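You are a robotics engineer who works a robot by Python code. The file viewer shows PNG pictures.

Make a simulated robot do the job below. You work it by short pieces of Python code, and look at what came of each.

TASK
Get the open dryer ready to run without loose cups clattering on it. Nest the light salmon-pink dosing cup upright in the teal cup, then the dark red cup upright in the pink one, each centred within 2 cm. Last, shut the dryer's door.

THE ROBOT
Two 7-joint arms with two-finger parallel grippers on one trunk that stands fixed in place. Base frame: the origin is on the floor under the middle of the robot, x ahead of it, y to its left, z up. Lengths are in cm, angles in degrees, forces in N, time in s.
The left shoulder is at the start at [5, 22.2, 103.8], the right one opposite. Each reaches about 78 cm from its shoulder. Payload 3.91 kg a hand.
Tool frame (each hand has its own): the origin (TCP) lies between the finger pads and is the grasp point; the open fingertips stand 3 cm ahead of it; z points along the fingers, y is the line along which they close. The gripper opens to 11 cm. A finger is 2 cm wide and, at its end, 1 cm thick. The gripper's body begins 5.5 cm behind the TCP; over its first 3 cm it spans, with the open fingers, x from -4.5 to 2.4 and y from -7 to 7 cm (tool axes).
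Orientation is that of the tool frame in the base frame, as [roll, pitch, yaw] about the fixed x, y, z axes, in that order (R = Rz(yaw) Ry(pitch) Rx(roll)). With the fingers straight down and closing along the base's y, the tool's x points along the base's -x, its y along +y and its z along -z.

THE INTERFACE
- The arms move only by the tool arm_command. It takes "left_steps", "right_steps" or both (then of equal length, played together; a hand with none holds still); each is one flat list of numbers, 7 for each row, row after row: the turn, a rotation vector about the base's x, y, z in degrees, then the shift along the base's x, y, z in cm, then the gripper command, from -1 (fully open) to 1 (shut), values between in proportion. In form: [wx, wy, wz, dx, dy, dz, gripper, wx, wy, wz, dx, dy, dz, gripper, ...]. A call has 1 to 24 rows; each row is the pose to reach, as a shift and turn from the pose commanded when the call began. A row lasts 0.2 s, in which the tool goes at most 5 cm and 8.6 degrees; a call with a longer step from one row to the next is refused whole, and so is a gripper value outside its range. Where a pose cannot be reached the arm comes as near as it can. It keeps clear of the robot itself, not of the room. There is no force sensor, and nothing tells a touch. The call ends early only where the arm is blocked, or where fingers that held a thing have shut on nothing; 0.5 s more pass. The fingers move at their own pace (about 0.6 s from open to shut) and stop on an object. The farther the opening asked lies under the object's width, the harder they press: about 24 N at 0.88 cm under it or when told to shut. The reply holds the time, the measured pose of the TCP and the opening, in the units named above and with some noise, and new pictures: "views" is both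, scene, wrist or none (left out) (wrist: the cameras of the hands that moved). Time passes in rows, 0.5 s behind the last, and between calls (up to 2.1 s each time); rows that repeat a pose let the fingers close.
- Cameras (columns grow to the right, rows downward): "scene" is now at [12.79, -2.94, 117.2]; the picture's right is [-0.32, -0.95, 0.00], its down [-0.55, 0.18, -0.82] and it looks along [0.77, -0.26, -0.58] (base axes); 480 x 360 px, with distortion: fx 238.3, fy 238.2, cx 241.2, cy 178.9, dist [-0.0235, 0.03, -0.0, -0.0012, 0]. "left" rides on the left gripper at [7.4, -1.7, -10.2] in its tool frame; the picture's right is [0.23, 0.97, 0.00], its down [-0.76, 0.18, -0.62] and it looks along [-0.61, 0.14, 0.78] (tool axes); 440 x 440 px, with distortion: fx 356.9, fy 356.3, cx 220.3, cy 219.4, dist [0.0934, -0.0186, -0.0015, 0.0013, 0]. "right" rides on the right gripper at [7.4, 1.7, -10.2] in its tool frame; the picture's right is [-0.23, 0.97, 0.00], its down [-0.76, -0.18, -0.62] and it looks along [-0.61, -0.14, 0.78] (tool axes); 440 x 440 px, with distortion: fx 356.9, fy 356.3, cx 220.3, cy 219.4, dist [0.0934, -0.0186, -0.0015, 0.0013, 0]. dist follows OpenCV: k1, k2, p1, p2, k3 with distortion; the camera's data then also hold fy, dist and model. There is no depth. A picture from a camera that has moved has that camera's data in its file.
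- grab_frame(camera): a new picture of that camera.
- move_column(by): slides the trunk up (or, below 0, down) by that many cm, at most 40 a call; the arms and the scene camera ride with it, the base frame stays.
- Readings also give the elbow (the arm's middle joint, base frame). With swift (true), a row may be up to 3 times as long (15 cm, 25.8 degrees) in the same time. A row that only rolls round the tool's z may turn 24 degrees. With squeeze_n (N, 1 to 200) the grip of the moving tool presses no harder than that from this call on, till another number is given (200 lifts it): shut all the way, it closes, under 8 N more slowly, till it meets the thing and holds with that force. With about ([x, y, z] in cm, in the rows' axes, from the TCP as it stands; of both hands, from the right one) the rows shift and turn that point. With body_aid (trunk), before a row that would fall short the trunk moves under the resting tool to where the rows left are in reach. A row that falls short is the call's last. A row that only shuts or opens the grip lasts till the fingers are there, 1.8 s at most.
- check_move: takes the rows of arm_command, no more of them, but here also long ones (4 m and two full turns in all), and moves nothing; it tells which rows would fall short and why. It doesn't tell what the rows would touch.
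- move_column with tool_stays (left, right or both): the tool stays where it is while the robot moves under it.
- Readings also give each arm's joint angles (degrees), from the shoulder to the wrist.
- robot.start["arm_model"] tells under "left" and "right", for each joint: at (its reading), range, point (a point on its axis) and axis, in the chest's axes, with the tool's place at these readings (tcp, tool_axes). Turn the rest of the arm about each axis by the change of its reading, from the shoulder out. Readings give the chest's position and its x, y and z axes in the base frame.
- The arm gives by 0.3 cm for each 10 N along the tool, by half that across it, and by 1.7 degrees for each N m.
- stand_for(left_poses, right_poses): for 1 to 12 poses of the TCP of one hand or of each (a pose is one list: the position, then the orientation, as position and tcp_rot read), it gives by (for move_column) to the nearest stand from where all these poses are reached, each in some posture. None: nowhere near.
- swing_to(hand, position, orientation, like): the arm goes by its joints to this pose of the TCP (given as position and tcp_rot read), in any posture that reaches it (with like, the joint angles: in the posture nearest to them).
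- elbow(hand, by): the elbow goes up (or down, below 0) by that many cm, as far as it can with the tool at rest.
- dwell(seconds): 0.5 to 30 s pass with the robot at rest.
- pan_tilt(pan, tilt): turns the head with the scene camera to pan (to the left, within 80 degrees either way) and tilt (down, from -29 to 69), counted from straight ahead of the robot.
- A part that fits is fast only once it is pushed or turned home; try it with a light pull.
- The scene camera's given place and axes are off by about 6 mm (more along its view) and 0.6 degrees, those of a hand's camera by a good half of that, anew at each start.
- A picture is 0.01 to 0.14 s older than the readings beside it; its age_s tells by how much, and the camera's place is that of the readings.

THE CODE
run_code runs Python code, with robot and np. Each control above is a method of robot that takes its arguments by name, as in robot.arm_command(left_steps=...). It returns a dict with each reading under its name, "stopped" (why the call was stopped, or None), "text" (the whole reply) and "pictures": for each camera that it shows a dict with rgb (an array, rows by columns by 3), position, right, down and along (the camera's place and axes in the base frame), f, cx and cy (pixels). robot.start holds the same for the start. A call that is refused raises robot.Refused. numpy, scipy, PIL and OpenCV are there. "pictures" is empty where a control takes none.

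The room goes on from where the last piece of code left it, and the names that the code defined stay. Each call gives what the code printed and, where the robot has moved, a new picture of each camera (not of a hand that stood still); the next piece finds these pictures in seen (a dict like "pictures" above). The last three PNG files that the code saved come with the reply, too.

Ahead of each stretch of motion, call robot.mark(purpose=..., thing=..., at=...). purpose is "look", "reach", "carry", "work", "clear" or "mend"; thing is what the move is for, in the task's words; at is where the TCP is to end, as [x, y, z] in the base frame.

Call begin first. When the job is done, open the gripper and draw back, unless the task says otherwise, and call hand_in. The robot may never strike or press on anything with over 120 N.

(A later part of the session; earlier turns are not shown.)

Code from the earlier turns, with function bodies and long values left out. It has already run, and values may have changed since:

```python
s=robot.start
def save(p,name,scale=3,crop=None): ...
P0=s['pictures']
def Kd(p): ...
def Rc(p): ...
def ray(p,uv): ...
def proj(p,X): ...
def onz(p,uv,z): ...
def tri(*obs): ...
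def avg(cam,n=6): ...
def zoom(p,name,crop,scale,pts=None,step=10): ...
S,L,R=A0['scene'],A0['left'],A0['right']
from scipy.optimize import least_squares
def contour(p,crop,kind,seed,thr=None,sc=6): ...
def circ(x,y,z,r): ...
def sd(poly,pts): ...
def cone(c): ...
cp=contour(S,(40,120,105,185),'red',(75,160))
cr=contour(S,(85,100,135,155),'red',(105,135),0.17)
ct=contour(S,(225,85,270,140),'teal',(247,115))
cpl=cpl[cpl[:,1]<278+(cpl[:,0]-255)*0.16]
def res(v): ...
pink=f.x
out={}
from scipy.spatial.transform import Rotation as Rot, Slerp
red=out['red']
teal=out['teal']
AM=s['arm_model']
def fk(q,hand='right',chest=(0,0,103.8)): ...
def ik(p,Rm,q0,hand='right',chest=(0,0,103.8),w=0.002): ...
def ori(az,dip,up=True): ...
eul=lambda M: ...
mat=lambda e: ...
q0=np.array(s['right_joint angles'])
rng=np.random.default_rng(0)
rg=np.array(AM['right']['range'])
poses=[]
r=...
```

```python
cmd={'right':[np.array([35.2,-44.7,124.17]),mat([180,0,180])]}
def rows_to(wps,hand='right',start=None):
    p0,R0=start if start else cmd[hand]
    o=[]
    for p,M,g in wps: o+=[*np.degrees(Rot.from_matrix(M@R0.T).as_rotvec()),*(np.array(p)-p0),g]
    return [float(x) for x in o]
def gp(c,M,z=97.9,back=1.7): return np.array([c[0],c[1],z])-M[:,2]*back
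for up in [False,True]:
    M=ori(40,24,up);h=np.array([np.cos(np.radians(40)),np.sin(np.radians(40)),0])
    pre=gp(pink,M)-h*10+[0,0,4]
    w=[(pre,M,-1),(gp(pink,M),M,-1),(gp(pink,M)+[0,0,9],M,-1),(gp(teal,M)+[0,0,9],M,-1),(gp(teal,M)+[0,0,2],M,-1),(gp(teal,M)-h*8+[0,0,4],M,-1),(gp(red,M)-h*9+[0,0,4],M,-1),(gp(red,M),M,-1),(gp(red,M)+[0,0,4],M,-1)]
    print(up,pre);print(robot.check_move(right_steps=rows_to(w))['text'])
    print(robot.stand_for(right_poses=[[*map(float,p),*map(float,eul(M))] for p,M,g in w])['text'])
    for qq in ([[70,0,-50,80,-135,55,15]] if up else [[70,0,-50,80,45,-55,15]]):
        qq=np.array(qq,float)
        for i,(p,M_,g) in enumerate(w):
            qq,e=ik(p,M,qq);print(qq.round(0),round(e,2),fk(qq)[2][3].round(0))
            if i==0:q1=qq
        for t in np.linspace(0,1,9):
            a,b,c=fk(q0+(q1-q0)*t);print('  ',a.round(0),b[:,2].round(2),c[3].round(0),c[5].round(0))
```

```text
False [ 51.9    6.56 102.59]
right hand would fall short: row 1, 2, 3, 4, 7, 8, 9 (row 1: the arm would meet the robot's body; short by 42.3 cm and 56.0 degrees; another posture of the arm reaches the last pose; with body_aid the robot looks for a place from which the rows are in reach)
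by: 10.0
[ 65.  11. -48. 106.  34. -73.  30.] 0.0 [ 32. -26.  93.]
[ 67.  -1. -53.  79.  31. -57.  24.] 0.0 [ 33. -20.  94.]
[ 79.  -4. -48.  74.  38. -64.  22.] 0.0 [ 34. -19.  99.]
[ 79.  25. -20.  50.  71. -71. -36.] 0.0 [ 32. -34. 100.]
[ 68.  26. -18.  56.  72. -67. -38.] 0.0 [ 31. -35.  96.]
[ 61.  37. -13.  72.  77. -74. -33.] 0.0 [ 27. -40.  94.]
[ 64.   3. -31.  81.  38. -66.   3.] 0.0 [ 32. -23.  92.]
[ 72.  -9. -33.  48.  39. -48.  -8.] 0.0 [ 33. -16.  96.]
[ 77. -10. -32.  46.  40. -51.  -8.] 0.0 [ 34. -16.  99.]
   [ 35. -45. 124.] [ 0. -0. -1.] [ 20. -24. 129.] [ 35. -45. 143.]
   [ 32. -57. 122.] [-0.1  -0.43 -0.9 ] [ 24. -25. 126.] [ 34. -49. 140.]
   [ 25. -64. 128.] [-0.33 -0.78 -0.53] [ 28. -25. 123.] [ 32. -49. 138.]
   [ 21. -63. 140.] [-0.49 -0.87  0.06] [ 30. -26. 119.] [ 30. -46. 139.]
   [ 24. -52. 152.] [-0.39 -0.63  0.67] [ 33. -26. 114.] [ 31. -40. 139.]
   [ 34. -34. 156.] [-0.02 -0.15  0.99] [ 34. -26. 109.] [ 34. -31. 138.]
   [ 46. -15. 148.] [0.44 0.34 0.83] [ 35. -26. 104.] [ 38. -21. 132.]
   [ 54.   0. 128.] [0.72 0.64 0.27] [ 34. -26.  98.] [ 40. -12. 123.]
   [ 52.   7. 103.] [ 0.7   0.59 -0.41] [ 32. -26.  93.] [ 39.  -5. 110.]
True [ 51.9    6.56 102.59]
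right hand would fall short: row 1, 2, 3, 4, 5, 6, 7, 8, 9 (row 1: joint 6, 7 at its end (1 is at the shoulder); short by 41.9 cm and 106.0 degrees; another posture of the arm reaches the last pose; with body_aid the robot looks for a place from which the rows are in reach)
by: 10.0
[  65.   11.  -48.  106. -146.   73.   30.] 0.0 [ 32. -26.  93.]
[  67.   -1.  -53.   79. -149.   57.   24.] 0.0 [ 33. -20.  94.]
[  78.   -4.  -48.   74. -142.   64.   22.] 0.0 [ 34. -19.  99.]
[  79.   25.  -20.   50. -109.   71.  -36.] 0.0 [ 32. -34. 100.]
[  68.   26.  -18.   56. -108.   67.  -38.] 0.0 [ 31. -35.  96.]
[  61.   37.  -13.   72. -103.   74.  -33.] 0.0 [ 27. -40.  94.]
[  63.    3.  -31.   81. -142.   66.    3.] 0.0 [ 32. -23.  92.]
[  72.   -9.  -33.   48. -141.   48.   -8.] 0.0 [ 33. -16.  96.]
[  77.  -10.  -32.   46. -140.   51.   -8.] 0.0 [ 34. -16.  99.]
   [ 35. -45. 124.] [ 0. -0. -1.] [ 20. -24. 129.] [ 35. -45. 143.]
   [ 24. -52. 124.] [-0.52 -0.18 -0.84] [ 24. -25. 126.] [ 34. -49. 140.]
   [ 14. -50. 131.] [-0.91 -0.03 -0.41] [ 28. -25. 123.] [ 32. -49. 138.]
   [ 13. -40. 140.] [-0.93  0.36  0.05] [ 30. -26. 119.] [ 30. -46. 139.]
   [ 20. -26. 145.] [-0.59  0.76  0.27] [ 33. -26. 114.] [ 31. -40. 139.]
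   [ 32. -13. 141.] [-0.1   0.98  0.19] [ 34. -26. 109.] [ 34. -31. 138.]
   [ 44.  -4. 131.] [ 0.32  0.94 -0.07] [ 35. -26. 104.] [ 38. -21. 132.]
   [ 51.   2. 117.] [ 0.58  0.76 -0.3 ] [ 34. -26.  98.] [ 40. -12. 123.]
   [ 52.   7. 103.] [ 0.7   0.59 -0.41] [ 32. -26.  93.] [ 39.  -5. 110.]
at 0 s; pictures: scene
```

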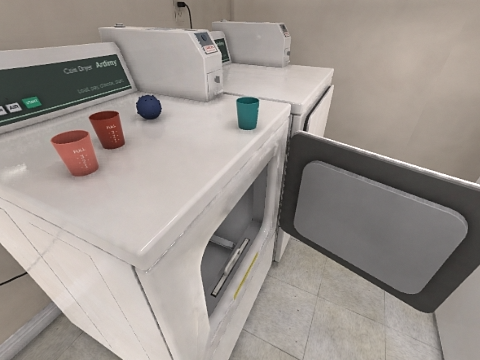

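```python
def dev(qa,qb):
    P=np.array([fk(qa+(qb-qa)*t)[0] for t in np.linspace(0,1,21)])
    d=P[-1]-P[0];t=np.clip((P-P[0])@d/(d@d),0,1)
    return np.linalg.norm(P-P[0]-t[:,None]*d,axis=1).max(),P[:,2].min(),np.linalg.norm(np.diff(P,axis=0),axis=1).sum()
for p in [(52,-24,110),(52,-12,108),(55,-25,108),(48,-30,110)]:
  for az,dip in [(20,24),(40,24),(30,40),(40,50)]:
    for qq in [[60,10,0,100,-150,80,-10],[70,20,-45,100,-120,70,10],[90,30,-90,100,-100,60,20]]:
        q,e=ik(np.array(p,float),ori(az,dip),np.array(qq,float))
        print(p,az,dip,q.round(0),round(e,2),np.round(dev(q0,q),1),fk(q)[2][3].round(0))
```

```text
(52, -24, 110) 20 24 [  56.   16.    5.  116. -144.  106.   -1.] 0.0 [ 20.1 110.   86.9] [ 30. -30.  89.]
(52, -24, 110) 20 24 [  63.   51.  -24.  116. -120.   78.   24.] 0.0 [ 30.  110.  113.6] [ 23. -45.  97.]
(52, -24, 110) 20 24 [ 101.   69.  -74.  116. -109.   54.   36.] 0.0 [ 43.4 110.  146.9] [ 17. -49. 107.]
(52, -24, 110) 40 24 [  58.   18.   11.  105. -124.  106.  -14.] 0.0 [ 19.2 110.   83.9] [ 30. -32.  90.]
(52, -24, 110) 40 24 [ 60.  50. -16. 105. -99.  75.  -2.] 0.0 [ 28.5 110.  110.3] [ 23. -45.  96.]
(52, -24, 110) 40 24 [ 96.  70. -70. 105. -78.  48.  -3.] 0.0 [ 42.5 110.  146.4] [ 17. -50. 106.]
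(52, -24, 110) 30 40 [  67.   23.   -2.  102. -129.  115.   -1.] 0.0 [ 21.5 110.   89.1] [ 31. -34.  95.]
(52, -24, 110) 30 40 [  75.   48.  -30.  102. -104.   91.   11.] 0.0 [ 30.  110.  112.3] [ 25. -44. 100.]
(52, -24, 110) 30 40 [106.  62. -74. 102. -87.  69.  14.] 0.0 [ 42.  110.  141.6] [ 20. -48. 109.]
(52, -24, 110) 40 50 [  75.   31.  -14.   91. -114.  115.   -4.] 0.0 [ 23.7 110.   94.7] [ 30. -37.  99.]
(52, -24, 110) 40 50 [ 82.  44. -33.  91. -98. 101.  -0.] 0.0 [ 29.2 110.  109. ] [ 27. -42. 102.]
(52, -24, 110) 40 50 [107.  56. -73.  91. -78.  81.  -1.] 0.0 [ 40.1 110.  135.5] [ 22. -46. 110.]
(52, -12, 108) 20 24 [  54.    3.  -11.  119. -161.  104.    8.] 0.0 [ 22.3 108.   94.5] [ 30. -23.  88.]
(52, -12, 108) 20 24 [  67.   33.  -36.  119. -139.   86.   37.] 0.0 [ 29.2 108.  114.6] [ 29. -38.  95.]
(52, -12, 108) 20 24 [  97.   49.  -73.  119. -128.   65.   57.] 0.0 [ 41.1 108.  140.8] [ 26. -44. 107.]
(52, -12, 108) 40 24 [  54.    7.   -3.  113. -136.  100.   -4.] 0.0 [ 20.4 108.   92.4] [ 30. -26.  88.]
(52, -12, 108) 40 24 [  65.   39.  -31.  113. -116.   72.   16.] 0.0 [ 29.3 108.  117.9] [ 27. -40.  95.]
(52, -12, 108) 40 24 [  97.   56.  -74.  113. -103.   46.   26.] 0.0 [ 42.8 108.  148.3] [ 23. -46. 106.]
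(52, -12, 108) 30 40 [  65.    7.  -11.  107. -144.  115.    7.] 0.0 [ 23.  108.   93.7] [ 33. -25.  93.]
(52, -12, 108) 30 40 [  78.   34.  -39.  107. -117.   92.   27.] 0.0 [ 30.6 108.  115.9] [ 30. -38. 100.]
(52, -12, 108) 30 40 [ 106.   47.  -78.  107. -100.   67.   35.] 0.0 [ 42.9 108.  143.3] [ 26. -43. 110.]
(52, -12, 108) 40 50 [  73.   15.  -19.   96. -126.  115.    6.] 0.0 [ 24.6 108.   97.7] [ 33. -29.  97.]
(52, -12, 108) 40 50 [  83.   31.  -41.   96. -106.   97.   15.] 0.0 [ 30.5 108.  114.4] [ 31. -37. 102.]
(52, -12, 108) 40 50 [107.  43. -77.  96. -86.  74.  17.] 0.0 [ 42.  108.  139.9] [ 27. -41. 111.]
(55, -25, 108) 20 24 [  54.   16.    6.  110. -145.   99.   -5.] 0.0 [ 19.5 108.   90.2] [ 29. -31.  88.]
(55, -25, 108) 20 24 [  61.   51.  -25.  110. -121.   72.   20.] 0.0 [ 29.4 108.  117.2] [ 23. -45.  96.]
(55, -25, 108) 20 24 [  98.   67.  -76.  110. -110.   49.   32.] 0.0 [ 42.8 108.  150.9] [ 18. -49. 106.]
(55, -25, 108) 40 24 [  56.   18.   11.   99. -125.  101.  -20.] 0.0 [ 18.6 108.   87. ] [ 30. -32.  90.]
(55, -25, 108) 40 24 [ 59.  48. -18.  99. -99.  72.  -8.] 0.0 [ 27.7 108.  112.8] [ 23. -44.  95.]
(55, -25, 108) 40 24 [ 91.  67. -69.  99. -77.  46.  -9.] 0.0 [ 40.9 108.  147.8] [ 18. -49. 105.]
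(55, -25, 108) 30 40 [  65.   19.    2.   96. -136.  113.  -10.] 0.0 [ 20.  108.   90.2] [ 31. -32.  94.]
(55, -25, 108) 30 40 [  74.   47.  -32.   96. -106.   87.    6.] 0.0 [ 29.3 108.  115.7] [ 26. -43. 100.]
(55, -25, 108) 30 40 [103.  60. -75.  96. -88.  65.   9.] 0.0 [ 41.2 108.  145.2] [ 21. -47. 108.]
(55, -25, 108) 40 50 [  73.   26.   -9.   85. -123.  115.  -13.] 0.0 [ 21.9 108.   94.8] [ 31. -35.  98.]
(55, -25, 108) 40 50 [  81.   43.  -34.   85. -101.   98.   -6.] 0.0 [ 28.6 108.  112.5] [ 28. -42. 102.]
(55, -25, 108) 40 50 [104.  54. -74.  85. -79.  78.  -6.] 0.0 [ 39.1 108.  138.6] [ 23. -45. 109.]
(48, -30, 110) 20 24 [  54.   22.   16.  119. -135.  112.   -4.] 0.0 [ 20. 110.  79.] [ 28. -34.  89.]
(48, -30, 110) 20 24 [  49.   56.   -3.  119. -112.   82.   16.] 0.0 [ 28.3 110.  102.1] [ 19. -47.  94.]
(48, -30, 110) 20 24 [103.  82. -75. 119. -98.  52.  24.] 0.0 [ 45.3 110.  147.9] [ 11. -51. 106.]
(48, -30, 110) 40 24 [  56.   24.   20.  107. -116.  113.  -15.] 0.0 [ 19.2 110.   75.8] [ 28. -35.  90.]
(48, -30, 110) 40 24 [ 49.  51.   3. 107. -94.  86.  -8.] 0.0 [ 26.4 110.   96.3] [ 20. -45.  93.]
(48, -30, 110) 40 24 [ 98.  82. -72. 107. -66.  50. -15.] 0.0 [ 44.4 110.  146.4] [ 11. -51. 105.]
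(48, -30, 110) 30 40 [  63.   36.    2.  106. -115.  115.   -0.] 0.0 [ 22.6 110.   85.4] [ 27. -40.  95.]
(48, -30, 110) 30 40 [ 69.  60. -22. 106. -95.  91.   7.] 0.0 [ 30.6 110.  108.4] [ 20. -48. 100.]
(48, -30, 110) 30 40 [106.  74. -72. 106. -80.  71.   6.] 0.0 [ 42.7 110.  139.3] [ 15. -50. 107.]
(48, -30, 110) 40 50 [  72.   43.  -12.   95. -102.  115.   -5.] 0.0 [ 24.9 110.   91.7] [ 26. -42.  99.]
(48, -30, 110) 40 50 [ 78.  54. -27.  95. -91. 103.  -4.] 0.0 [ 29.4 110.  104.2] [ 23. -46. 102.]
(48, -30, 110) 40 50 [107.  67. -71.  95. -74.  84.  -6.] 0.0 [ 40.3 110.  132.3] [ 18. -49. 108.]
at 0 s; pictures: none, as the robot has not moved
```

```python
Rt0=mat(s['right_tcp_rot']);pt0=np.array(s['right_position'])
Ct=Rt0.T@Rc(P0['right']);ct_=Rt0.T@(P0['right']['position']-pt0);print(Ct,ct_)
def handcam(p,M):
    c=dict(R);C=M@Ct;c.update(position=p+M@ct_,right=C[:,0],down=C[:,1],along=C[:,2]);return c
H=lambda az:np.array([np.cos(np.radians(az)),np.sin(np.radians(az)),0])
for p,az in [((54,-24,109),35),((54,-26,109),25),((56,-28,109),25),((55,-27,110),20)]:
    c=handcam(np.array(p,float),ori(az,24));uv=proj(c,cone(teal));print(p,az,uv.min(0),uv.max(0))
for dip in [20,24]:
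  for azt in [20,30,35]:
    M=ori(35,dip);Mt=ori(azt,dip)
    w=[(gp(pink,M),M),(gp(pink,M)+[0,0,9],M),(gp(teal,Mt)+[0,0,10.5],Mt),(gp(teal,Mt)+[0,0,2],Mt),(gp(red,M),M),(gp(red,M)+[0,0,3],M)]
    print(dip,azt,[robot.stand_for(right_poses=[[*map(float,p),*map(float,eul(M))]])['by'] for p,M in w],[round(np.linalg.norm(p-M[:,2]*19-[5,-22.2,103.8]),1) for p,M in w])
for e in [2,10,20,30,40,50]:
    pts=fk([60,0,0,e,0,0,0])[2];print(e,np.linalg.norm(pts[5]-pts[1]))
```

```text
[[-0.23 -0.76 -0.61]
 [ 0.97 -0.18 -0.14]
 [-0.   -0.62  0.78]] [  7.23   1.93 -10.16]
(54, -24, 109) 35 [318.95  57.44] [405.58 168.29]
(54, -26, 109) 25 [257.39  52.24] [333.54 157.64]
(56, -28, 109) 25 [226.47  69.05] [300.63 171.81]
(55, -27, 110) 20 [227.08  72.37] [298.05 171.02]
20 20 [0.0, 10.0, 10.0, 0.0, 0.0, 0.0] [np.float64(47.0), np.float64(48.1), np.float64(50.0), np.float64(48.7), np.float64(54.1), np.float64(54.3)]
20 30 [0.0, 10.0, 10.0, 0.0, 0.0, 0.0] [np.float64(47.0), np.float64(48.1), np.float64(51.9), np.float64(50.7), np.float64(54.1), np.float64(54.3)]
20 35 [0.0, 10.0, 10.0, 0.0, 0.0, 0.0] [np.float64(47.0), np.float64(48.1), np.float64(53.1), np.float64(51.9), np.float64(54.1), np.float64(54.3)]
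24 20 [0.0, 10.0, 10.0, 0.0, 0.0, 0.0] [np.float64(47.6), np.float64(48.9), np.float64(50.7), np.float64(49.2), np.float64(54.7), np.float64(54.9)]
24 30 [0.0, 10.0, 10.0, 0.0, 0.0, 0.0] [np.float64(47.6), np.float64(48.9), np.float64(52.6), np.float64(51.2), np.float64(54.7), np.float64(54.9)]
24 35 [0.0, 10.0, 10.0, 0.0, 0.0, 0.0] [np.float64(47.6), np.float64(48.9), np.float64(53.8), np.float64(52.4), np.float64(54.7), np.float64(54.9)]
2 58.62182253070498
10 58.687097097614625
20 58.36682226886775
30 57.602462945908954
40 56.399841323145345
50 54.768118436979194
at 0 s; pictures: scene
```

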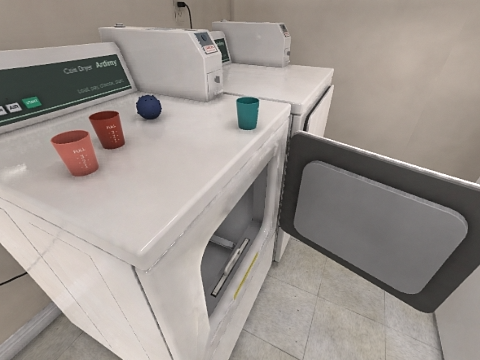

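```python
p1=np.array([55.5,-26,109.]);M1=ori(30,24)
q1,e=ik(p1,M1,np.array([56,17,9,104,-132,102,-12.]));print(q1,e,dev(q0,q1))
robot.mark(purpose='reach',thing='light salmon-pink dosing cup',at=[float(x) for x in gp(pink,ori(35,24))])
try:
    r=robot.swing_to(hand='right',position=p1.tolist(),orientation=eul(M1).tolist(),like=q1.tolist());print(r['text'])
    cmd['right']=[p1,M1]
except robot.Refused as ex: print('refused',ex)
```

```text
[  56.97   18.03    9.06  102.61 -133.54  100.06  -13.16] 3.616655924213851e-05 (np.float64(19.26048503877054), np.float64(108.99999592345111), np.float64(88.57122281517628))
refused it found no way there; nothing moved
at 0 s; pictures: scene
```

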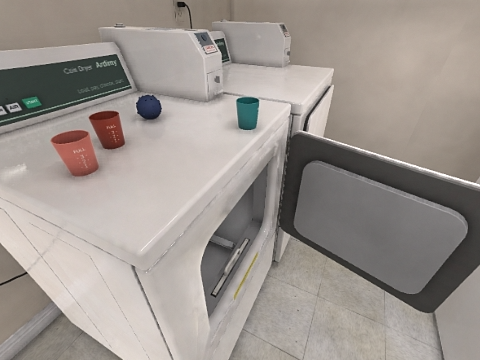

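```python
for t in np.linspace(0,1,11):
    a,b,c=fk(q0+(q1-q0)*t);print('  ',a.round(0),b[:,2].round(2),b[:,0].round(2),c[3].round(0),c[5].round(0))
for p,az,dip in [((55.5,-26,109),30,24),((55,-35,112),10,24),((58,-40,112),0,24),((55,-45,112),-15,30),((62,-30,108),10,24)]:
  for up in [True,False]:
    M=ori(az,dip,up)
    for sgn in ([1,-1] if up else [0]):
        mid=(np.array(p)+cmd['right'][0])/2
        Mm=ori(az/2,(90+dip)/2,False)@Rot.from_euler('z',90*sgn,degrees=True).as_matrix()
        Mg=ori(35,24,up)
        print(p,az,up,sgn,robot.check_move(right_steps=rows_to([(mid,Mm,-1),(p,M,-1),(gp(pink,Mg)-H(35)*9+[0,0,5],Mg,-1),(gp(pink,Mg),Mg,-1)]))['text'])
```

```text
[ 35. -45. 124.] [ 0. -0. -1.] [-1. -0. -0.] [ 20. -24. 129.] [ 35. -45. 143.]
   [ 29. -50. 121.] [-0.41 -0.09 -0.91] [-0.91  0.09  0.4 ] [ 24. -25. 127.] [ 37. -48. 138.]
   [ 22. -52. 121.] [-0.76 -0.04 -0.64] [-0.64  0.17  0.75] [ 27. -26. 123.] [ 37. -51. 134.]
   [ 18. -51. 125.] [-0.95  0.13 -0.27] [-0.24  0.17  0.95] [ 30. -27. 120.] [ 36. -53. 130.]
   [ 17. -47. 131.] [-0.92  0.37  0.11] [0.15 0.08 0.98] [ 32. -28. 116.] [ 35. -54. 128.]
   [ 21. -41. 135.] [-0.67  0.63  0.39] [ 0.43 -0.1   0.9 ] [ 33. -29. 112.] [ 34. -53. 127.]
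   [ 29. -35. 136.] [-0.29  0.82  0.49] [ 0.52 -0.29  0.8 ] [ 34. -29. 107.] [ 34. -51. 126.]
   [ 38. -31. 133.] [0.12 0.91 0.39] [ 0.47 -0.4   0.79] [ 34. -30. 103.] [ 35. -48. 125.]
   [ 46. -28. 127.] [0.47 0.87 0.15] [ 0.38 -0.35  0.85] [ 33. -31.  98.] [ 37. -44. 124.]
   [ 52. -26. 118.] [ 0.69  0.71 -0.14] [ 0.33 -0.14  0.93] [ 32. -31.  94.] [ 39. -40. 121.]
   [ 55. -26. 109.] [ 0.79  0.46 -0.41] [0.35 0.2  0.91] [ 30. -32.  90.] [ 40. -35. 117.]
(55.5, -26, 109) 30 True 1 right hand would fall short: row 1, 2, 3, 4 (row 1: joint 6, 7 at its end (1 is at the shoulder); short by 3.8 cm and 20.0 degrees; another posture of the arm reaches the last pose; with body_aid the robot looks for a place from which the rows are in reach)
(55.5, -26, 109) 30 True -1 right hand would fall short: row 2, 3, 4 (row 2: joint 6, 7 at its end (1 is at the shoulder); short by 6.7 cm and 110.0 degrees; another posture of the arm reaches the last pose; with body_aid the robot looks for a place from which the rows are in reach)
(55.5, -26, 109) 30 False 0 right hand would fall short: row 3, 4 (row 3: the arm would meet the robot's body; short by 31.3 cm and 5.0 degrees; another posture of the arm reaches the last pose; with body_aid the robot looks for a place from which the rows are in reach)
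(55, -35, 112) 10 True 1 right hand would fall short: row 1, 2, 3, 4 (row 1: joint 6, 7 at its end (1 is at the shoulder); short by 4.0 cm and 29.0 degrees; another posture of the arm reaches the last pose; with body_aid the robot looks for a place from which the rows are in reach)
(55, -35, 112) 10 True -1 right hand would fall short: row 2, 3, 4 (row 2: joint 6, 7 at its end (1 is at the shoulder); short by 5.7 cm and 122.0 degrees; another posture of the arm reaches the last pose; with body_aid the robot looks for a place from which the rows are in reach)
(55, -35, 112) 10 False 0 right hand would fall short: row 3, 4 (row 3: the arm would meet the robot's body; short by 40.2 cm and 25.0 degrees; another posture of the arm reaches the last pose; with body_aid the robot looks for a place from which the rows are in reach)
(58, -40, 112) 0 True 1 right hand would fall short: row 1, 2, 3, 4 (row 1: joint 6, 7 at its end (1 is at the shoulder); short by 4.8 cm and 35.0 degrees; another posture of the arm reaches the last pose; with body_aid the robot looks for a place from which the rows are in reach)
(58, -40, 112) 0 True -1 right hand would fall short: row 2, 3, 4 (row 2: joint 6, 7 at its end (1 is at the shoulder); short by 6.4 cm and 133.0 degrees; another posture of the arm reaches the last pose; with body_aid the robot looks for a place from which the rows are in reach)
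(58, -40, 112) 0 False 0 right hand would fall short: row 3, 4 (row 3: the arm would meet the robot's body; short by 39.8 cm and 30.0 degrees; another posture of the arm reaches the last pose; with body_aid the robot looks for a place from which the rows are in reach)
(55, -45, 112) -15 True 1 right hand would fall short: row 1, 2, 3, 4 (row 1: joint 6, 7 at its end (1 is at the shoulder); short by 4.5 cm and 40.0 degrees; another posture of the arm reaches the last pose; with body_aid the robot looks for a place from which the rows are in reach)
(55, -45, 112) -15 True -1 right hand would fall short: row 3, 4 (row 3: the arm would meet the robot's body; short by 49.8 cm and 293.0 degrees; another posture of the arm reaches the last pose; with body_aid the robot looks for a place from which the rows are in reach)
(55, -45, 112) -15 False 0 right hand would fall short: row 3, 4 (row 3: the arm would meet the robot's body; short by 43.5 cm and 42.0 degrees; another posture of the arm reaches the last pose; with body_aid the robot looks for a place from which the rows are in reach)
(62, -30, 108) 10 True 1 right hand would fall short: row 1, 2, 3, 4 (row 1: joint 6, 7 at its end (1 is at the shoulder); short by 6.0 cm and 32.0 degrees; another posture of the arm reaches the last pose; with body_aid the robot looks for a place from which the rows are in reach)
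(62, -30, 108) 10 True -1 right hand would fall short: row 2, 3, 4 (row 2: joint 7 at its end (1 is at the shoulder); short by 8.5 cm and 130.0 degrees; another posture of the arm reaches the last pose; with body_aid the robot looks for a place from which the rows are in reach)
(62, -30, 108) 10 False 0 right hand would fall short: row 3, 4 (row 3: the arm would meet the robot's body; short by 33.5 cm and 22.0 degrees; another posture of the arm reaches the last pose; with body_aid the robot looks for a place from which the rows are in reach)
at 0 s; pictures: scene
```

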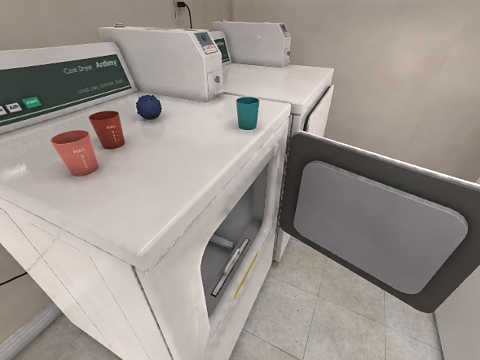

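```python
cands=[]
for p in [(55,-26,109),(58,-30,110),(60,-35,110),(55,-35,112),(50,-35,115),(50,-25,118),(55,-25,120),(45,-35,120),(50,-30,125),(60,-25,115)]:
  for az,dip in [(30,24),(45,24),(60,20),(45,10),(70,10)]:
    for qq in [[55,0,30,100,-135,105,-20],[57,18,9,100,-125,100,-10]]:
        q,e=ik(np.array(p,float),ori(az,dip),np.array(qq,float))
        if e<.05 and q[5]<112: cands.append((dev(q0,q),p,az,dip,q))
cands.sort(key=lambda c:c[0][0])
for c in cands[:30]: print(np.round(c[0],1),c[1:4],c[4].round(0))
```

```text
[ 15.1 109.   76.3] ((55, -26, 109), 45, 10) [  58.    4.   29.   98. -128.  105.  -35.]
[ 15.4 110.   78.3] ((58, -30, 110), 45, 10) [  64.    9.   31.   85. -128.  103.  -41.]
[ 15.5 109.   76.9] ((55, -26, 109), 70, 10) [  63.   17.   20.   74. -101.  108.  -44.]
[ 15.9 110.   80. ] ((60, -35, 110), 45, 10) [  69.   16.   32.   71. -127.  101.  -48.]
[ 16.2 112.   73.5] ((55, -35, 112), 45, 10) [  67.   16.   34.   83. -125.  109.  -40.]
[ 16.2 110.   79.9] ((58, -30, 110), 70, 10) [  73.   22.   20.   55. -104.  109.  -54.]
[ 16.9 110.   82.7] ((58, -30, 110), 45, 24) [  69.   14.   23.   80. -133.  110.  -38.]
[ 17.2 109.   82.8] ((55, -26, 109), 30, 24) [  59.    7.   18.  104. -145.  109.  -22.]
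[ 17.4 109.   82.3] ((55, -26, 109), 60, 20) [  63.   20.   14.   82. -109.  106.  -36.]
[ 17.4 115.   83.4] ((60, -25, 115), 45, 10) [  71.    6.   25.   81. -133.   99.  -36.]
[ 17.5 110.   85. ] ((58, -30, 110), 30, 24) [  64.   11.   20.   92. -143.  105.  -28.]
[ 17.5 110.   84.5] ((60, -35, 110), 60, 20) [  82.   22.   26.   46. -129.  111.  -60.]
[ 17.6 110.   85.4] ((60, -35, 110), 45, 24) [  74.   20.   24.   65. -133.  107.  -46.]
[ 17.7 109.   83.1] ((55, -26, 109), 45, 10) [  52.   16.   18.   98. -115.   93.  -28.]
[ 17.7 118.   73. ] ((50, -25, 118), 70, 10) [ 72.  17.  19.  81. -99. 112. -28.]
[ 17.8 110.   84.4] ((58, -30, 110), 45, 10) [  59.   20.   19.   85. -114.   93.  -35.]
[ 17.8 115.   80.8] ((60, -25, 115), 70, 10) [  83.   11.   29.   51. -123.  110.  -54.]
[ 17.9 110.   83.9] ((60, -35, 110), 70, 10) [  89.   26.   31.   25. -126.  111.  -72.]
[ 17.9 110.   86.8] ((60, -35, 110), 30, 24) [  68.   17.   22.   80. -142.  102.  -34.]
[ 17.9 110.   84.8] ((58, -30, 110), 60, 20) [  71.   23.   14.   66. -110.  106.  -45.]
[ 18.  110.   85.1] ((60, -35, 110), 45, 10) [  64.   25.   20.   71. -113.   93.  -43.]
[ 18.1 112.   80.1] ((55, -35, 112), 30, 24) [  67.   18.   24.   91. -139.  111.  -29.]
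[ 18.3 115.   84.9] ((60, -25, 115), 70, 10) [  81.   17.   15.   51. -108.  104.  -51.]
[ 18.4 112.   79. ] ((55, -35, 112), 45, 10) [  61.   25.   23.   83. -111.   99.  -35.]
[ 18.5 120.   78.5] ((55, -25, 120), 45, 10) [  75.    6.   24.   89. -132.  107.  -27.]
[ 18.7 120.   79.1] ((55, -25, 120), 70, 10) [  81.   17.   16.   63. -104.  109.  -37.]
[ 18.8 110.   86.6] ((60, -35, 110), 70, 10) [  87.   29.   17.   25. -111.  108.  -71.]
[ 18.9 109.   86.7] ((55, -26, 109), 45, 24) [  59.   21.   10.   94. -118.  102.  -23.]
[ 19.  110.   88.3] ((60, -35, 110), 60, 20) [  80.   28.   13.   46. -113.  106.  -57.]
[ 19.2 115.   89.7] ((60, -25, 115), 45, 10) [  67.   16.   12.   81. -119.   90.  -29.]
at 0 s; pictures: none, as the robot has not moved
```

```python
tries=[((57,-30,109),40,14,[60,10,28,90,-130,103,-35]),((56,-29,108),45,8,[56,8,30,92,-124,102,-38]),((54,-30,106),45,10,[52,12,28,98,-118,102,-32]),((52,-30,103),40,20,[48,16,22,104,-118,100,-25])]
for p,az,dip,qq in tries:
    p=np.array(p,float);M=ori(az,dip);q,e=ik(p,M,np.array(qq,float));print(p,q.round(0),np.round(dev(q0,q),1))
    try:
        r=robot.swing_to(hand='right',position=p.tolist(),orientation=eul(M).tolist(),like=q.tolist());print(r['text'])
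        cmd['right']=[p,M];break
    except robot.Refused as ex: print('refused',ex)
```

```text
[ 57. -30. 109.] [  60.   10.   27.   91. -131.  103.  -36.] [ 16.  109.   79.6]
refused it found no way there; nothing moved
[ 56. -29. 108.] [  56.    8.   31.   93. -124.  101.  -39.] [ 15.1 108.   76.4]
refused it found no way there; nothing moved
[ 54. -30. 106.] [  51.   13.   29.   97. -118.  101.  -36.] [ 15.9 106.   76. ]
time_s: 9.4
left_position: [34.15, 0.02, 122.43]
left_tcp_rot: [-179.9, 0.0, -180.0]
left_finger_gap: 10.99
left_joint angles: [143.6, 5.0, -92.5, 61.2, 138.8, -115.1, 66.5]
left_elbow: [22.78, 23.03, 127.8]
right_position: [54.11, -30.09, 105.94]
right_tcp_rot: [-179.3, -80.0, 44.4]
right_finger_gap: 10.99
right_joint angles: [-35.1, 110.1, 31.8, 96.8, 6.9, 27.9, -85.3]
right_elbow: [12.81, -49.82, 111.97]
trunk travel left (down, up): [-28.0, 20.2]
chest position: [-0.06, -0.02, 103.97]
chest axes: [[1.0, 0.0, -0.0001], [0.0, 1.0, 0.0001], [0.0001, -0.0001, 1.0]]
head pan, tilt: [-18.5, 35.3]
at 9 s; pictures: scene, right
```

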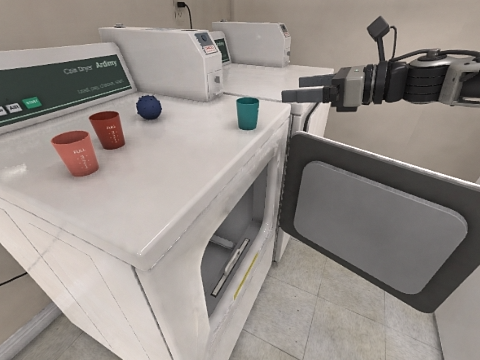

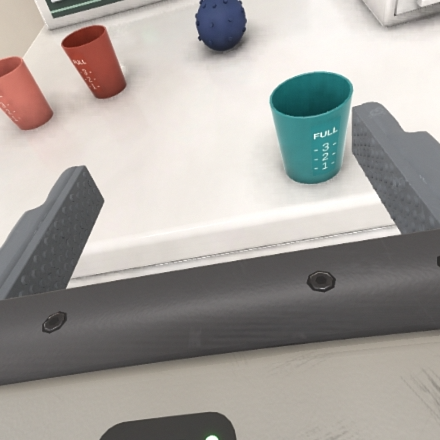

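```python
R1=avg('right');S1=avg('scene');r1=r
zoom(R1,'a.png',(0,0,440,220),3.3,np.r_[proj(R1,cone(pink)),proj(R1,cone(red)),proj(R1,cone(teal))],20)
save(S1,'b.png',3)
M=ori(35,24)
pre=gp(pink,M)-H(35)*9+[0,0,4]
print(robot.check_move(right_steps=rows_to([(pre,M,-1),(gp(pink,M),M,-1)]))['text'])
qc=np.array(r['right_joint angles'])
for az in [35,45]:
  M=ori(az,24);pre=gp(pink,M)-H(az)*9+[0,0,6]
  for qq in [[65,11,-48,106,-146,73,30],[95,25,-90,100,-115,45,45],[55,0,-20,100,-160,80,0],[65,11,-48,106,34,-73,-150],[95,25,-90,100,65,-45,-135]]:
    q,e=ik(pre,M,np.array(qq,float));print(az,q.round(0),round(e,2),np.round(dev(qc,q),1))
```

```text
right hand would fall short: row 1, 2 (row 1: joint 1, 2 at its end (1 is at the shoulder); short by 7.3 cm and 3.0 degrees; another posture of the arm reaches the last pose; with body_aid the robot looks for a place from which the rows are in reach)
35 [  69.    6.  -49.  103. -151.   78.   35.] 0.0 [18.6 87.2 70.6]
35 [ 100.   20.  -85.  103. -135.   57.   65.] 0.0 [13.4 92.3 64.4]
35 [  55.   -9.  -33.  103. -164.   86.   16.] 0.0 [21.8 83.9 76.2]
35 [  69.    6.  -49.  103.   29.  -78. -145.] 0.0 [20.2 92.4 88.2]
35 [ 100.   20.  -85.  103.   45.  -57. -115.] 0.0 [15.8 98.7 77. ]
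45 [  68.   11.  -45.  101. -137.   70.   22.] 0.0 [15.7 90.  66.5]
45 [  99.   25.  -85.  101. -124.   44.   49.] 0.0 [11.8 94.2 62.8]
45 [  54.   -9.  -24.  101. -153.   84.    2.] 0.0 [19.1 86.7 72.2]
45 [  68.   11.  -45.  101.   43.  -70. -158.] 0.0 [20.  93.9 86.2]
45 [  99.   25.  -85.  101.   56.  -44. -131.] 0.0 [15.3 99.9 73.9]
at 9 s; pictures: scene, a.png, b.png
```

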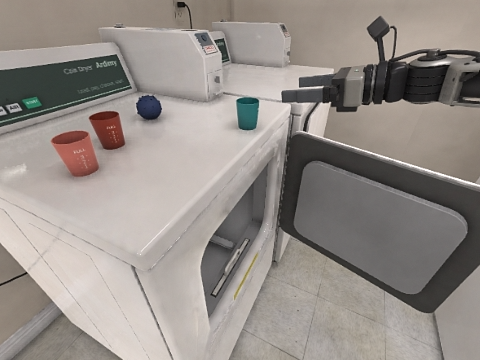

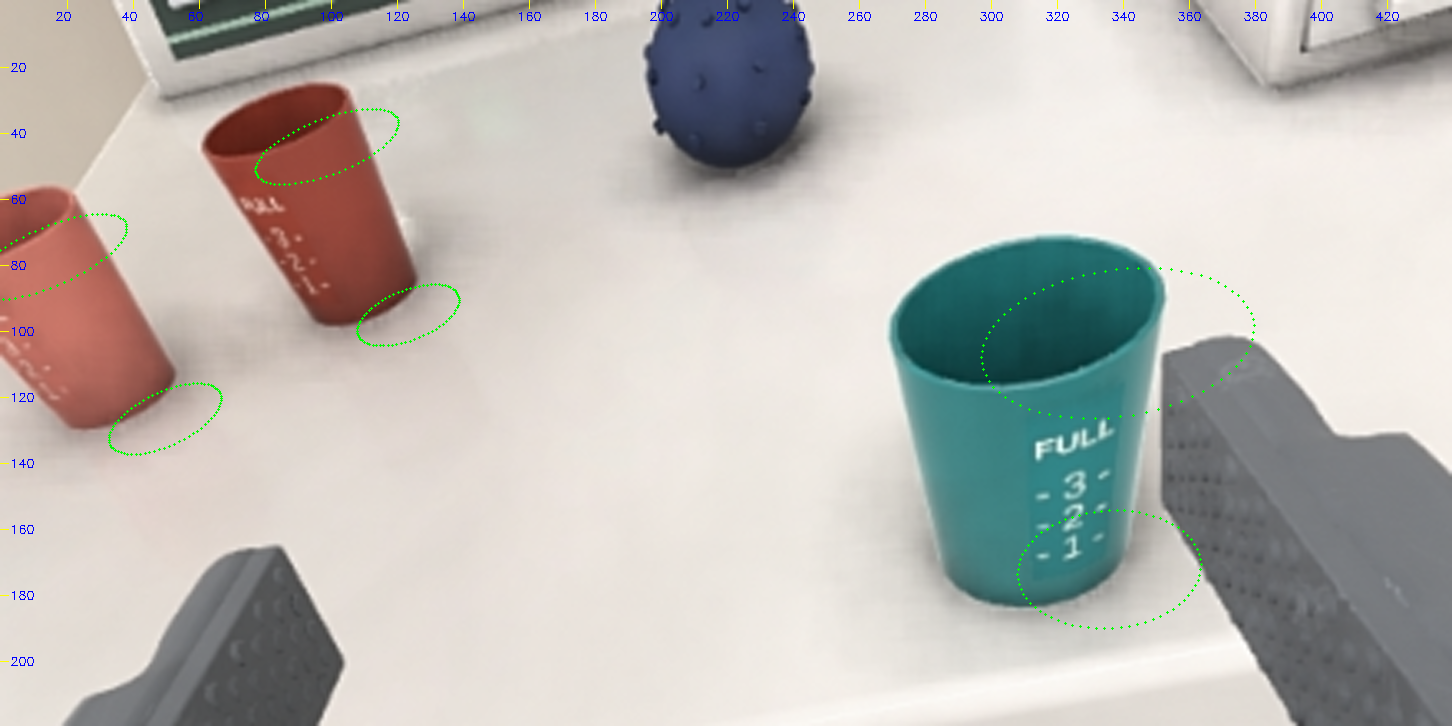

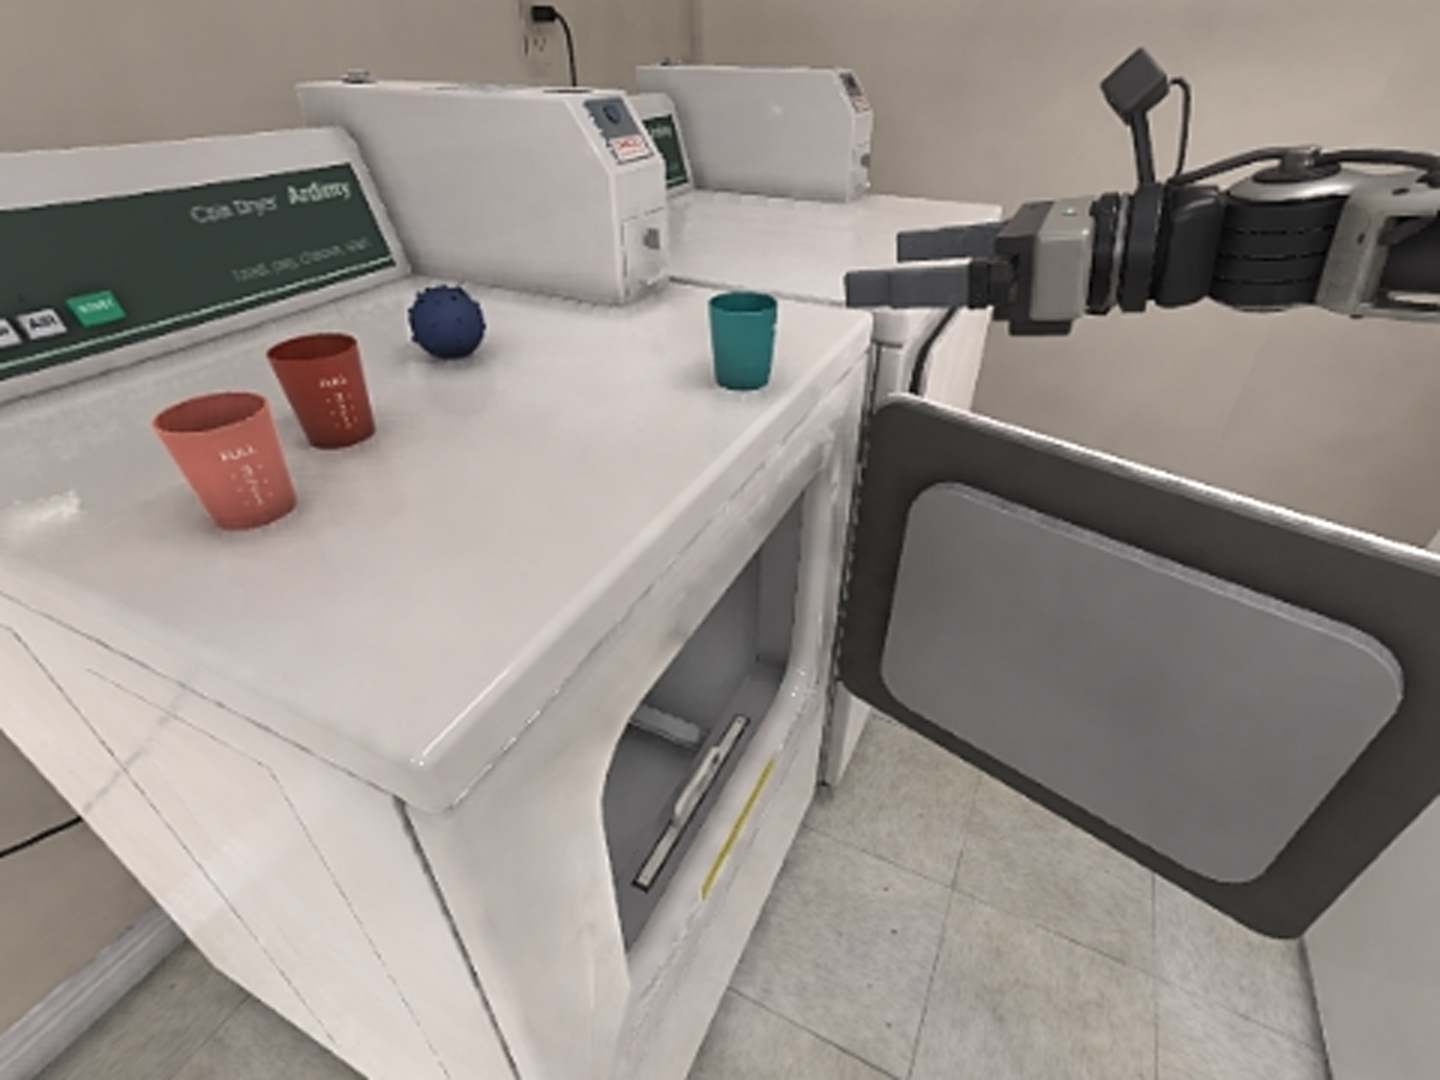

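```python
def corr(p,e):
    c=dict(p);C=Rc(p);u,_,vt=np.linalg.svd(C);C=u@vt
    c['position']=p['position']+C@e[:3];C=C@Rot.from_rotvec(np.radians(e[3:])).as_matrix()
    c.update(right=C[:,0],down=C[:,1],along=C[:,2]);return c
c1t=contour(R1,(255,55,365,200),'teal',(300,140),0.15)
c1r=contour(R1,(52,15,140,110),'red',(100,60),0.19)
c1p=contour(R1,(0,45,62,140),'red',(25,95),0.14);c1p=c1p[c1p[:,0]>2]
obs=[('scene',S,'pink',cp),('scene',S,'red',cr),('scene',S,'teal',ct),('left',L,'pink',cpl),('right',R1,'teal',c1t),('right',R1,'red',c1r),('right',R1,'pink',c1p)]
ties=[([('scene',S,(78.5,150.3)),('left',L,(271,249.2))],None),
([('scene',S,(704/3,894/3)),('right',R,(934/2.5,40/2.5))],None),
([('scene',S,(771/3,759/3)),('right',R,(784/2.5,235/2.5))],None),
([('scene',S,(892/3,930/3)),('right',R,(575/2.5,94/2.5))],0),
([('scene',S,(951/3,885/3)),('right',R,(488/2.5,145/2.5))],0)]
known=[]
names=['pink','red','teal'];cams=['scene','left','right']
sig={'scene':np.array([.5,.5,.9,.5,.5,.5]),'left':np.array([.3,.3,.45,.3,.3,.3]),'right':np.array([.3,.3,.45,.3,.3,.3])}
def unpack(v):
    E={c:v[4+6*i:10+6*i] for i,c in enumerate(cams)}
    C={n:np.r_[v[22+2*i:24+2*i],v[:4]] for i,n in enumerate(names)}
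    return E,C
def bres(v):
    E,C=unpack(v);o=[E[c]/sig[c] for c in cams]
    for cam,p,n,c in obs: o.append(sd(proj(corr(p,E[cam]),cone(C[n])),c)/0.5*np.sqrt(8/len(c)))
    for t,z in ties:
        ps=[(corr(p,E[cam]),uv) for cam,p,uv in t];X,_=tri(*ps)
        o+= [(proj(p,X)-uv)/0.7 for p,uv in ps]
        if z is not None:o.append([(X[2]-z)/1.0])
    for cam,p,X,uv,sg in known:o.append((proj(corr(p,E[cam]),X)-uv)/sg)
    return np.concatenate(o)
v=np.r_[pink[2:],np.zeros(18),pink[:2],red[:2],teal[:2]]
def bundle():
    global v,E,C
    f=least_squares(bres,v);v=f.x;E,C=unpack(v);sg=np.sqrt(np.diag(np.linalg.inv(f.jac.T@f.jac)))
    print('cost',f.cost,E,C,sg[:4],sg[22:],sep='\n')
bundle()
zoom(S1,'a.png',(270,60,370,120),12)
zoom(R1,'b.png',(50,150,130,230),10)
zoom(R1,'c.png',(330,85,410,165),10)
```

```text
cost
18.328435327073166
{'scene': array([-0.41, -0.61, -0.3 , -0.13,  0.23,  0.07]), 'left': array([ 0.19, -0.02,  0.27,  0.03,  0.18, -0.01]), 'right': array([ 0.07,  0.41, -0.26, -0.28,  0.03, -0.06])}
{'pink': array([59.36, 13.65, 92.67,  6.94,  2.25,  2.84]), 'red': array([69.06,  9.37, 92.67,  6.94,  2.25,  2.84]), 'teal': array([ 69.11, -23.28,  92.67,   6.94,   2.25,   2.84])}
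[0.31 0.08 0.03 0.03]
[0.35 0.4  0.42 0.38 0.41 0.18]
at 9 s; pictures: a.png, b.png, c.png
```

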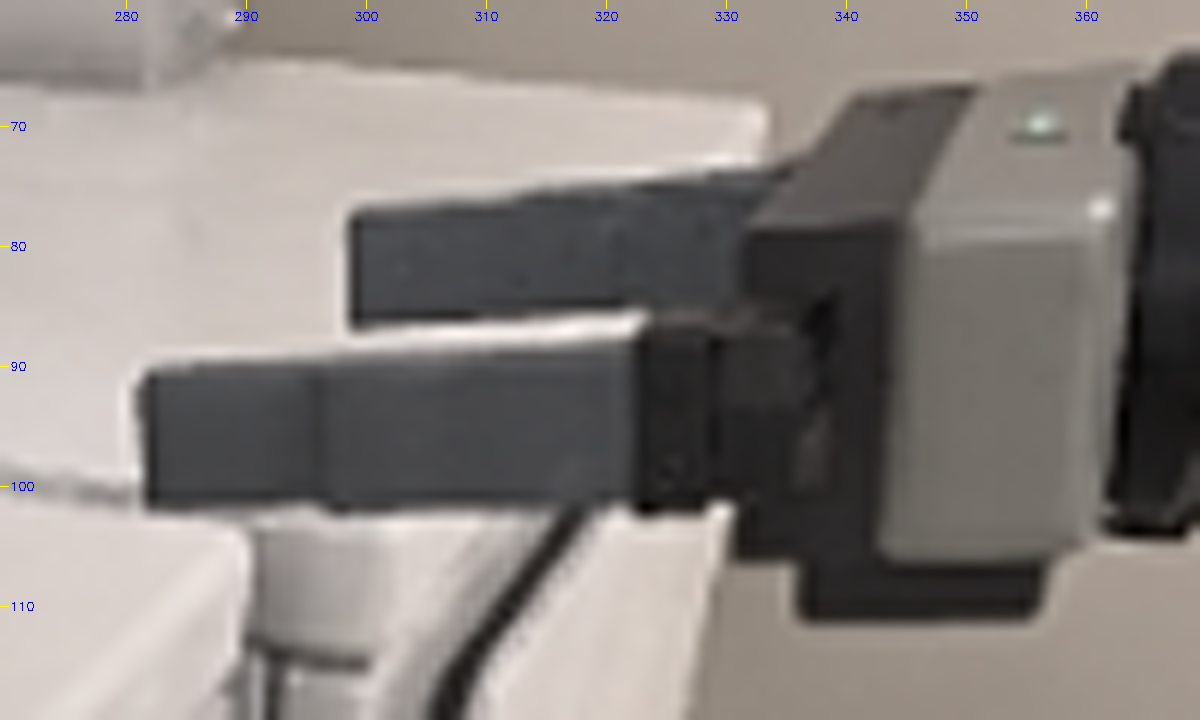

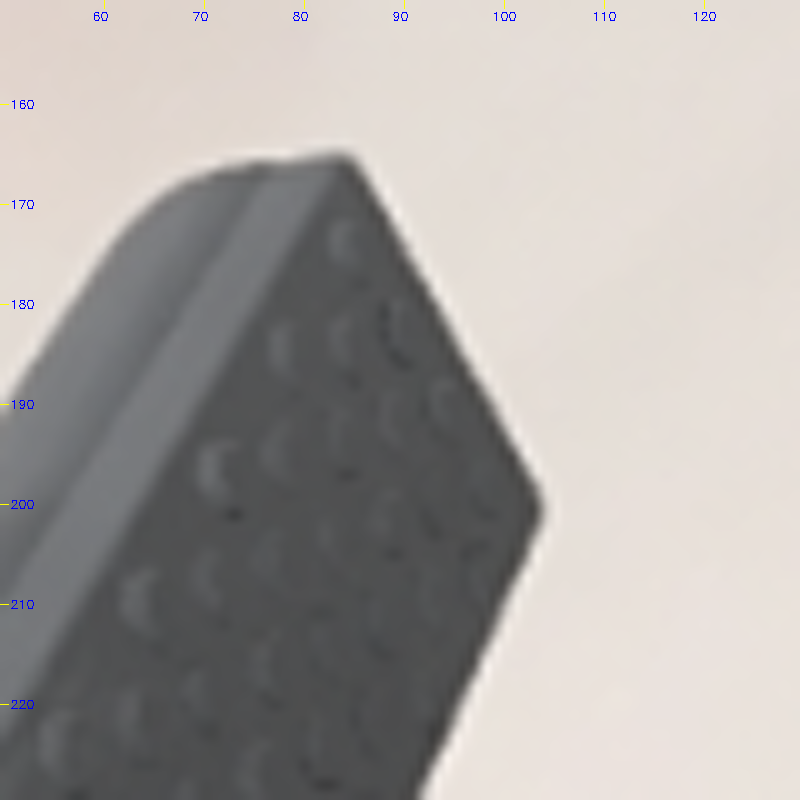

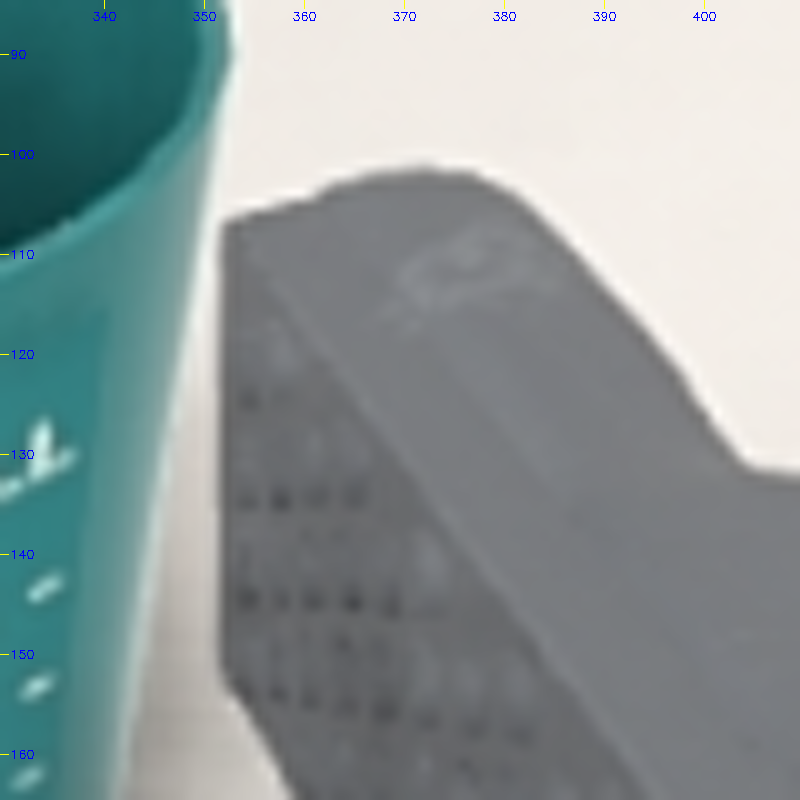

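```python
g=robot.grab_frame(camera='right');print(g['text'])
def mount(rd,p):
    Rt=mat(rd['right_tcp_rot']);return Rt.T@Rc(p),Rt.T@(p['position']-rd['right_position'])
print(mount(r1,R1)[1],Rot.from_matrix(mount(r1,R1)[0]@Ct.T).as_rotvec(degrees=True))
pt=np.array(r1['right_position']);Rt=mat(r1['right_tcp_rot'])
T=lambda x:pt+Rt@np.array(x,float)
known=[('right',R1,T([1,-5.5,3]),(84.7,164.5),2),('right',R1,T([-1,-5.5,3]),(104.5,200.3),2),('right',R1,T([1,5.5,3]),(351.6,106.5),2),('right',R1,T([-1,5.5,3]),(351.6,151.7),2),
('scene',S1,T([1,5.5,3]),(298.6,76.8),.7),('scene',S1,T([-1,5.5,3]),(298.6,86.8),.7),('scene',S1,T([1,-5.5,3]),(281.2,90.2),1)]
for cam,p,X,uv,sg in known: print(proj(p,X)-uv,proj(corr(p,E[cam]),X)-uv)
bundle()
for cam,p,X,uv,sg in known: print(proj(corr(p,E[cam]),X)-uv)
for cam,p,n,c in obs: d=sd(proj(corr(p,E[cam]),cone(C[n])),c);print(cam,n,d.mean().round(2),d.std().round(2))
zoom(R1,'a.png',(0,0,440,220),3.3,np.concatenate([proj(corr(R1,E['right']),cone(C[n])) for n in names]),20)
zoom(R1,'b.png',(255,60,365,195),8,np.r_[c1t])
```

```text
taken
[ 7.45  1.56 -9.91] [ 0.05 -0.11 -0.1 ]
[4.76 8.99] [ 4.98 -2.  ]
[ 5.43 10.54] [ 5.39 -0.22]
[12.17  7.95] [ 7.76 -2.91]
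[10.81  9.57] [ 6.59 -1.14]
[ 0.08 -2.81] [0.6  0.04]
[ 0.41 -2.96] [ 0.9  -0.23]
[ 1.14 -4.55] [ 2.1  -1.12]
cost
20.792462489138664
{'scene': array([-0.17, -0.7 , -0.33, -0.15,  0.13,  0.09]), 'left': array([ 0.12,  0.01,  0.25, -0.  ,  0.12,  0.  ]), 'right': array([ 0.34,  0.37, -0.37, -0.3 , -0.07, -0.11])}
{'pink': array([59.44, 13.54, 92.7 ,  6.95,  2.25,  2.84]), 'red': array([69.16,  9.26, 92.7 ,  6.95,  2.25,  2.84]), 'teal': array([ 69.24, -23.47,  92.7 ,   6.95,   2.25,   2.84])}
[0.13 0.06 0.03 0.03]
[0.17 0.3  0.21 0.28 0.15 0.08]
[ 0.22 -0.81]
[0.89 0.62]
[ 0.07 -0.73]
[-0.39  0.46]
[-0.16  0.36]
[0.16 0.08]
[ 1.11 -0.7 ]
scene pink 0.21 0.2
scene red -0.15 0.11
scene teal -0.09 0.2
left pink 0.11 0.15
right teal -0.16 0.7
right red -0.17 0.16
right pink 0.26 0.27
at 9 s; pictures: a.png, b.png
```

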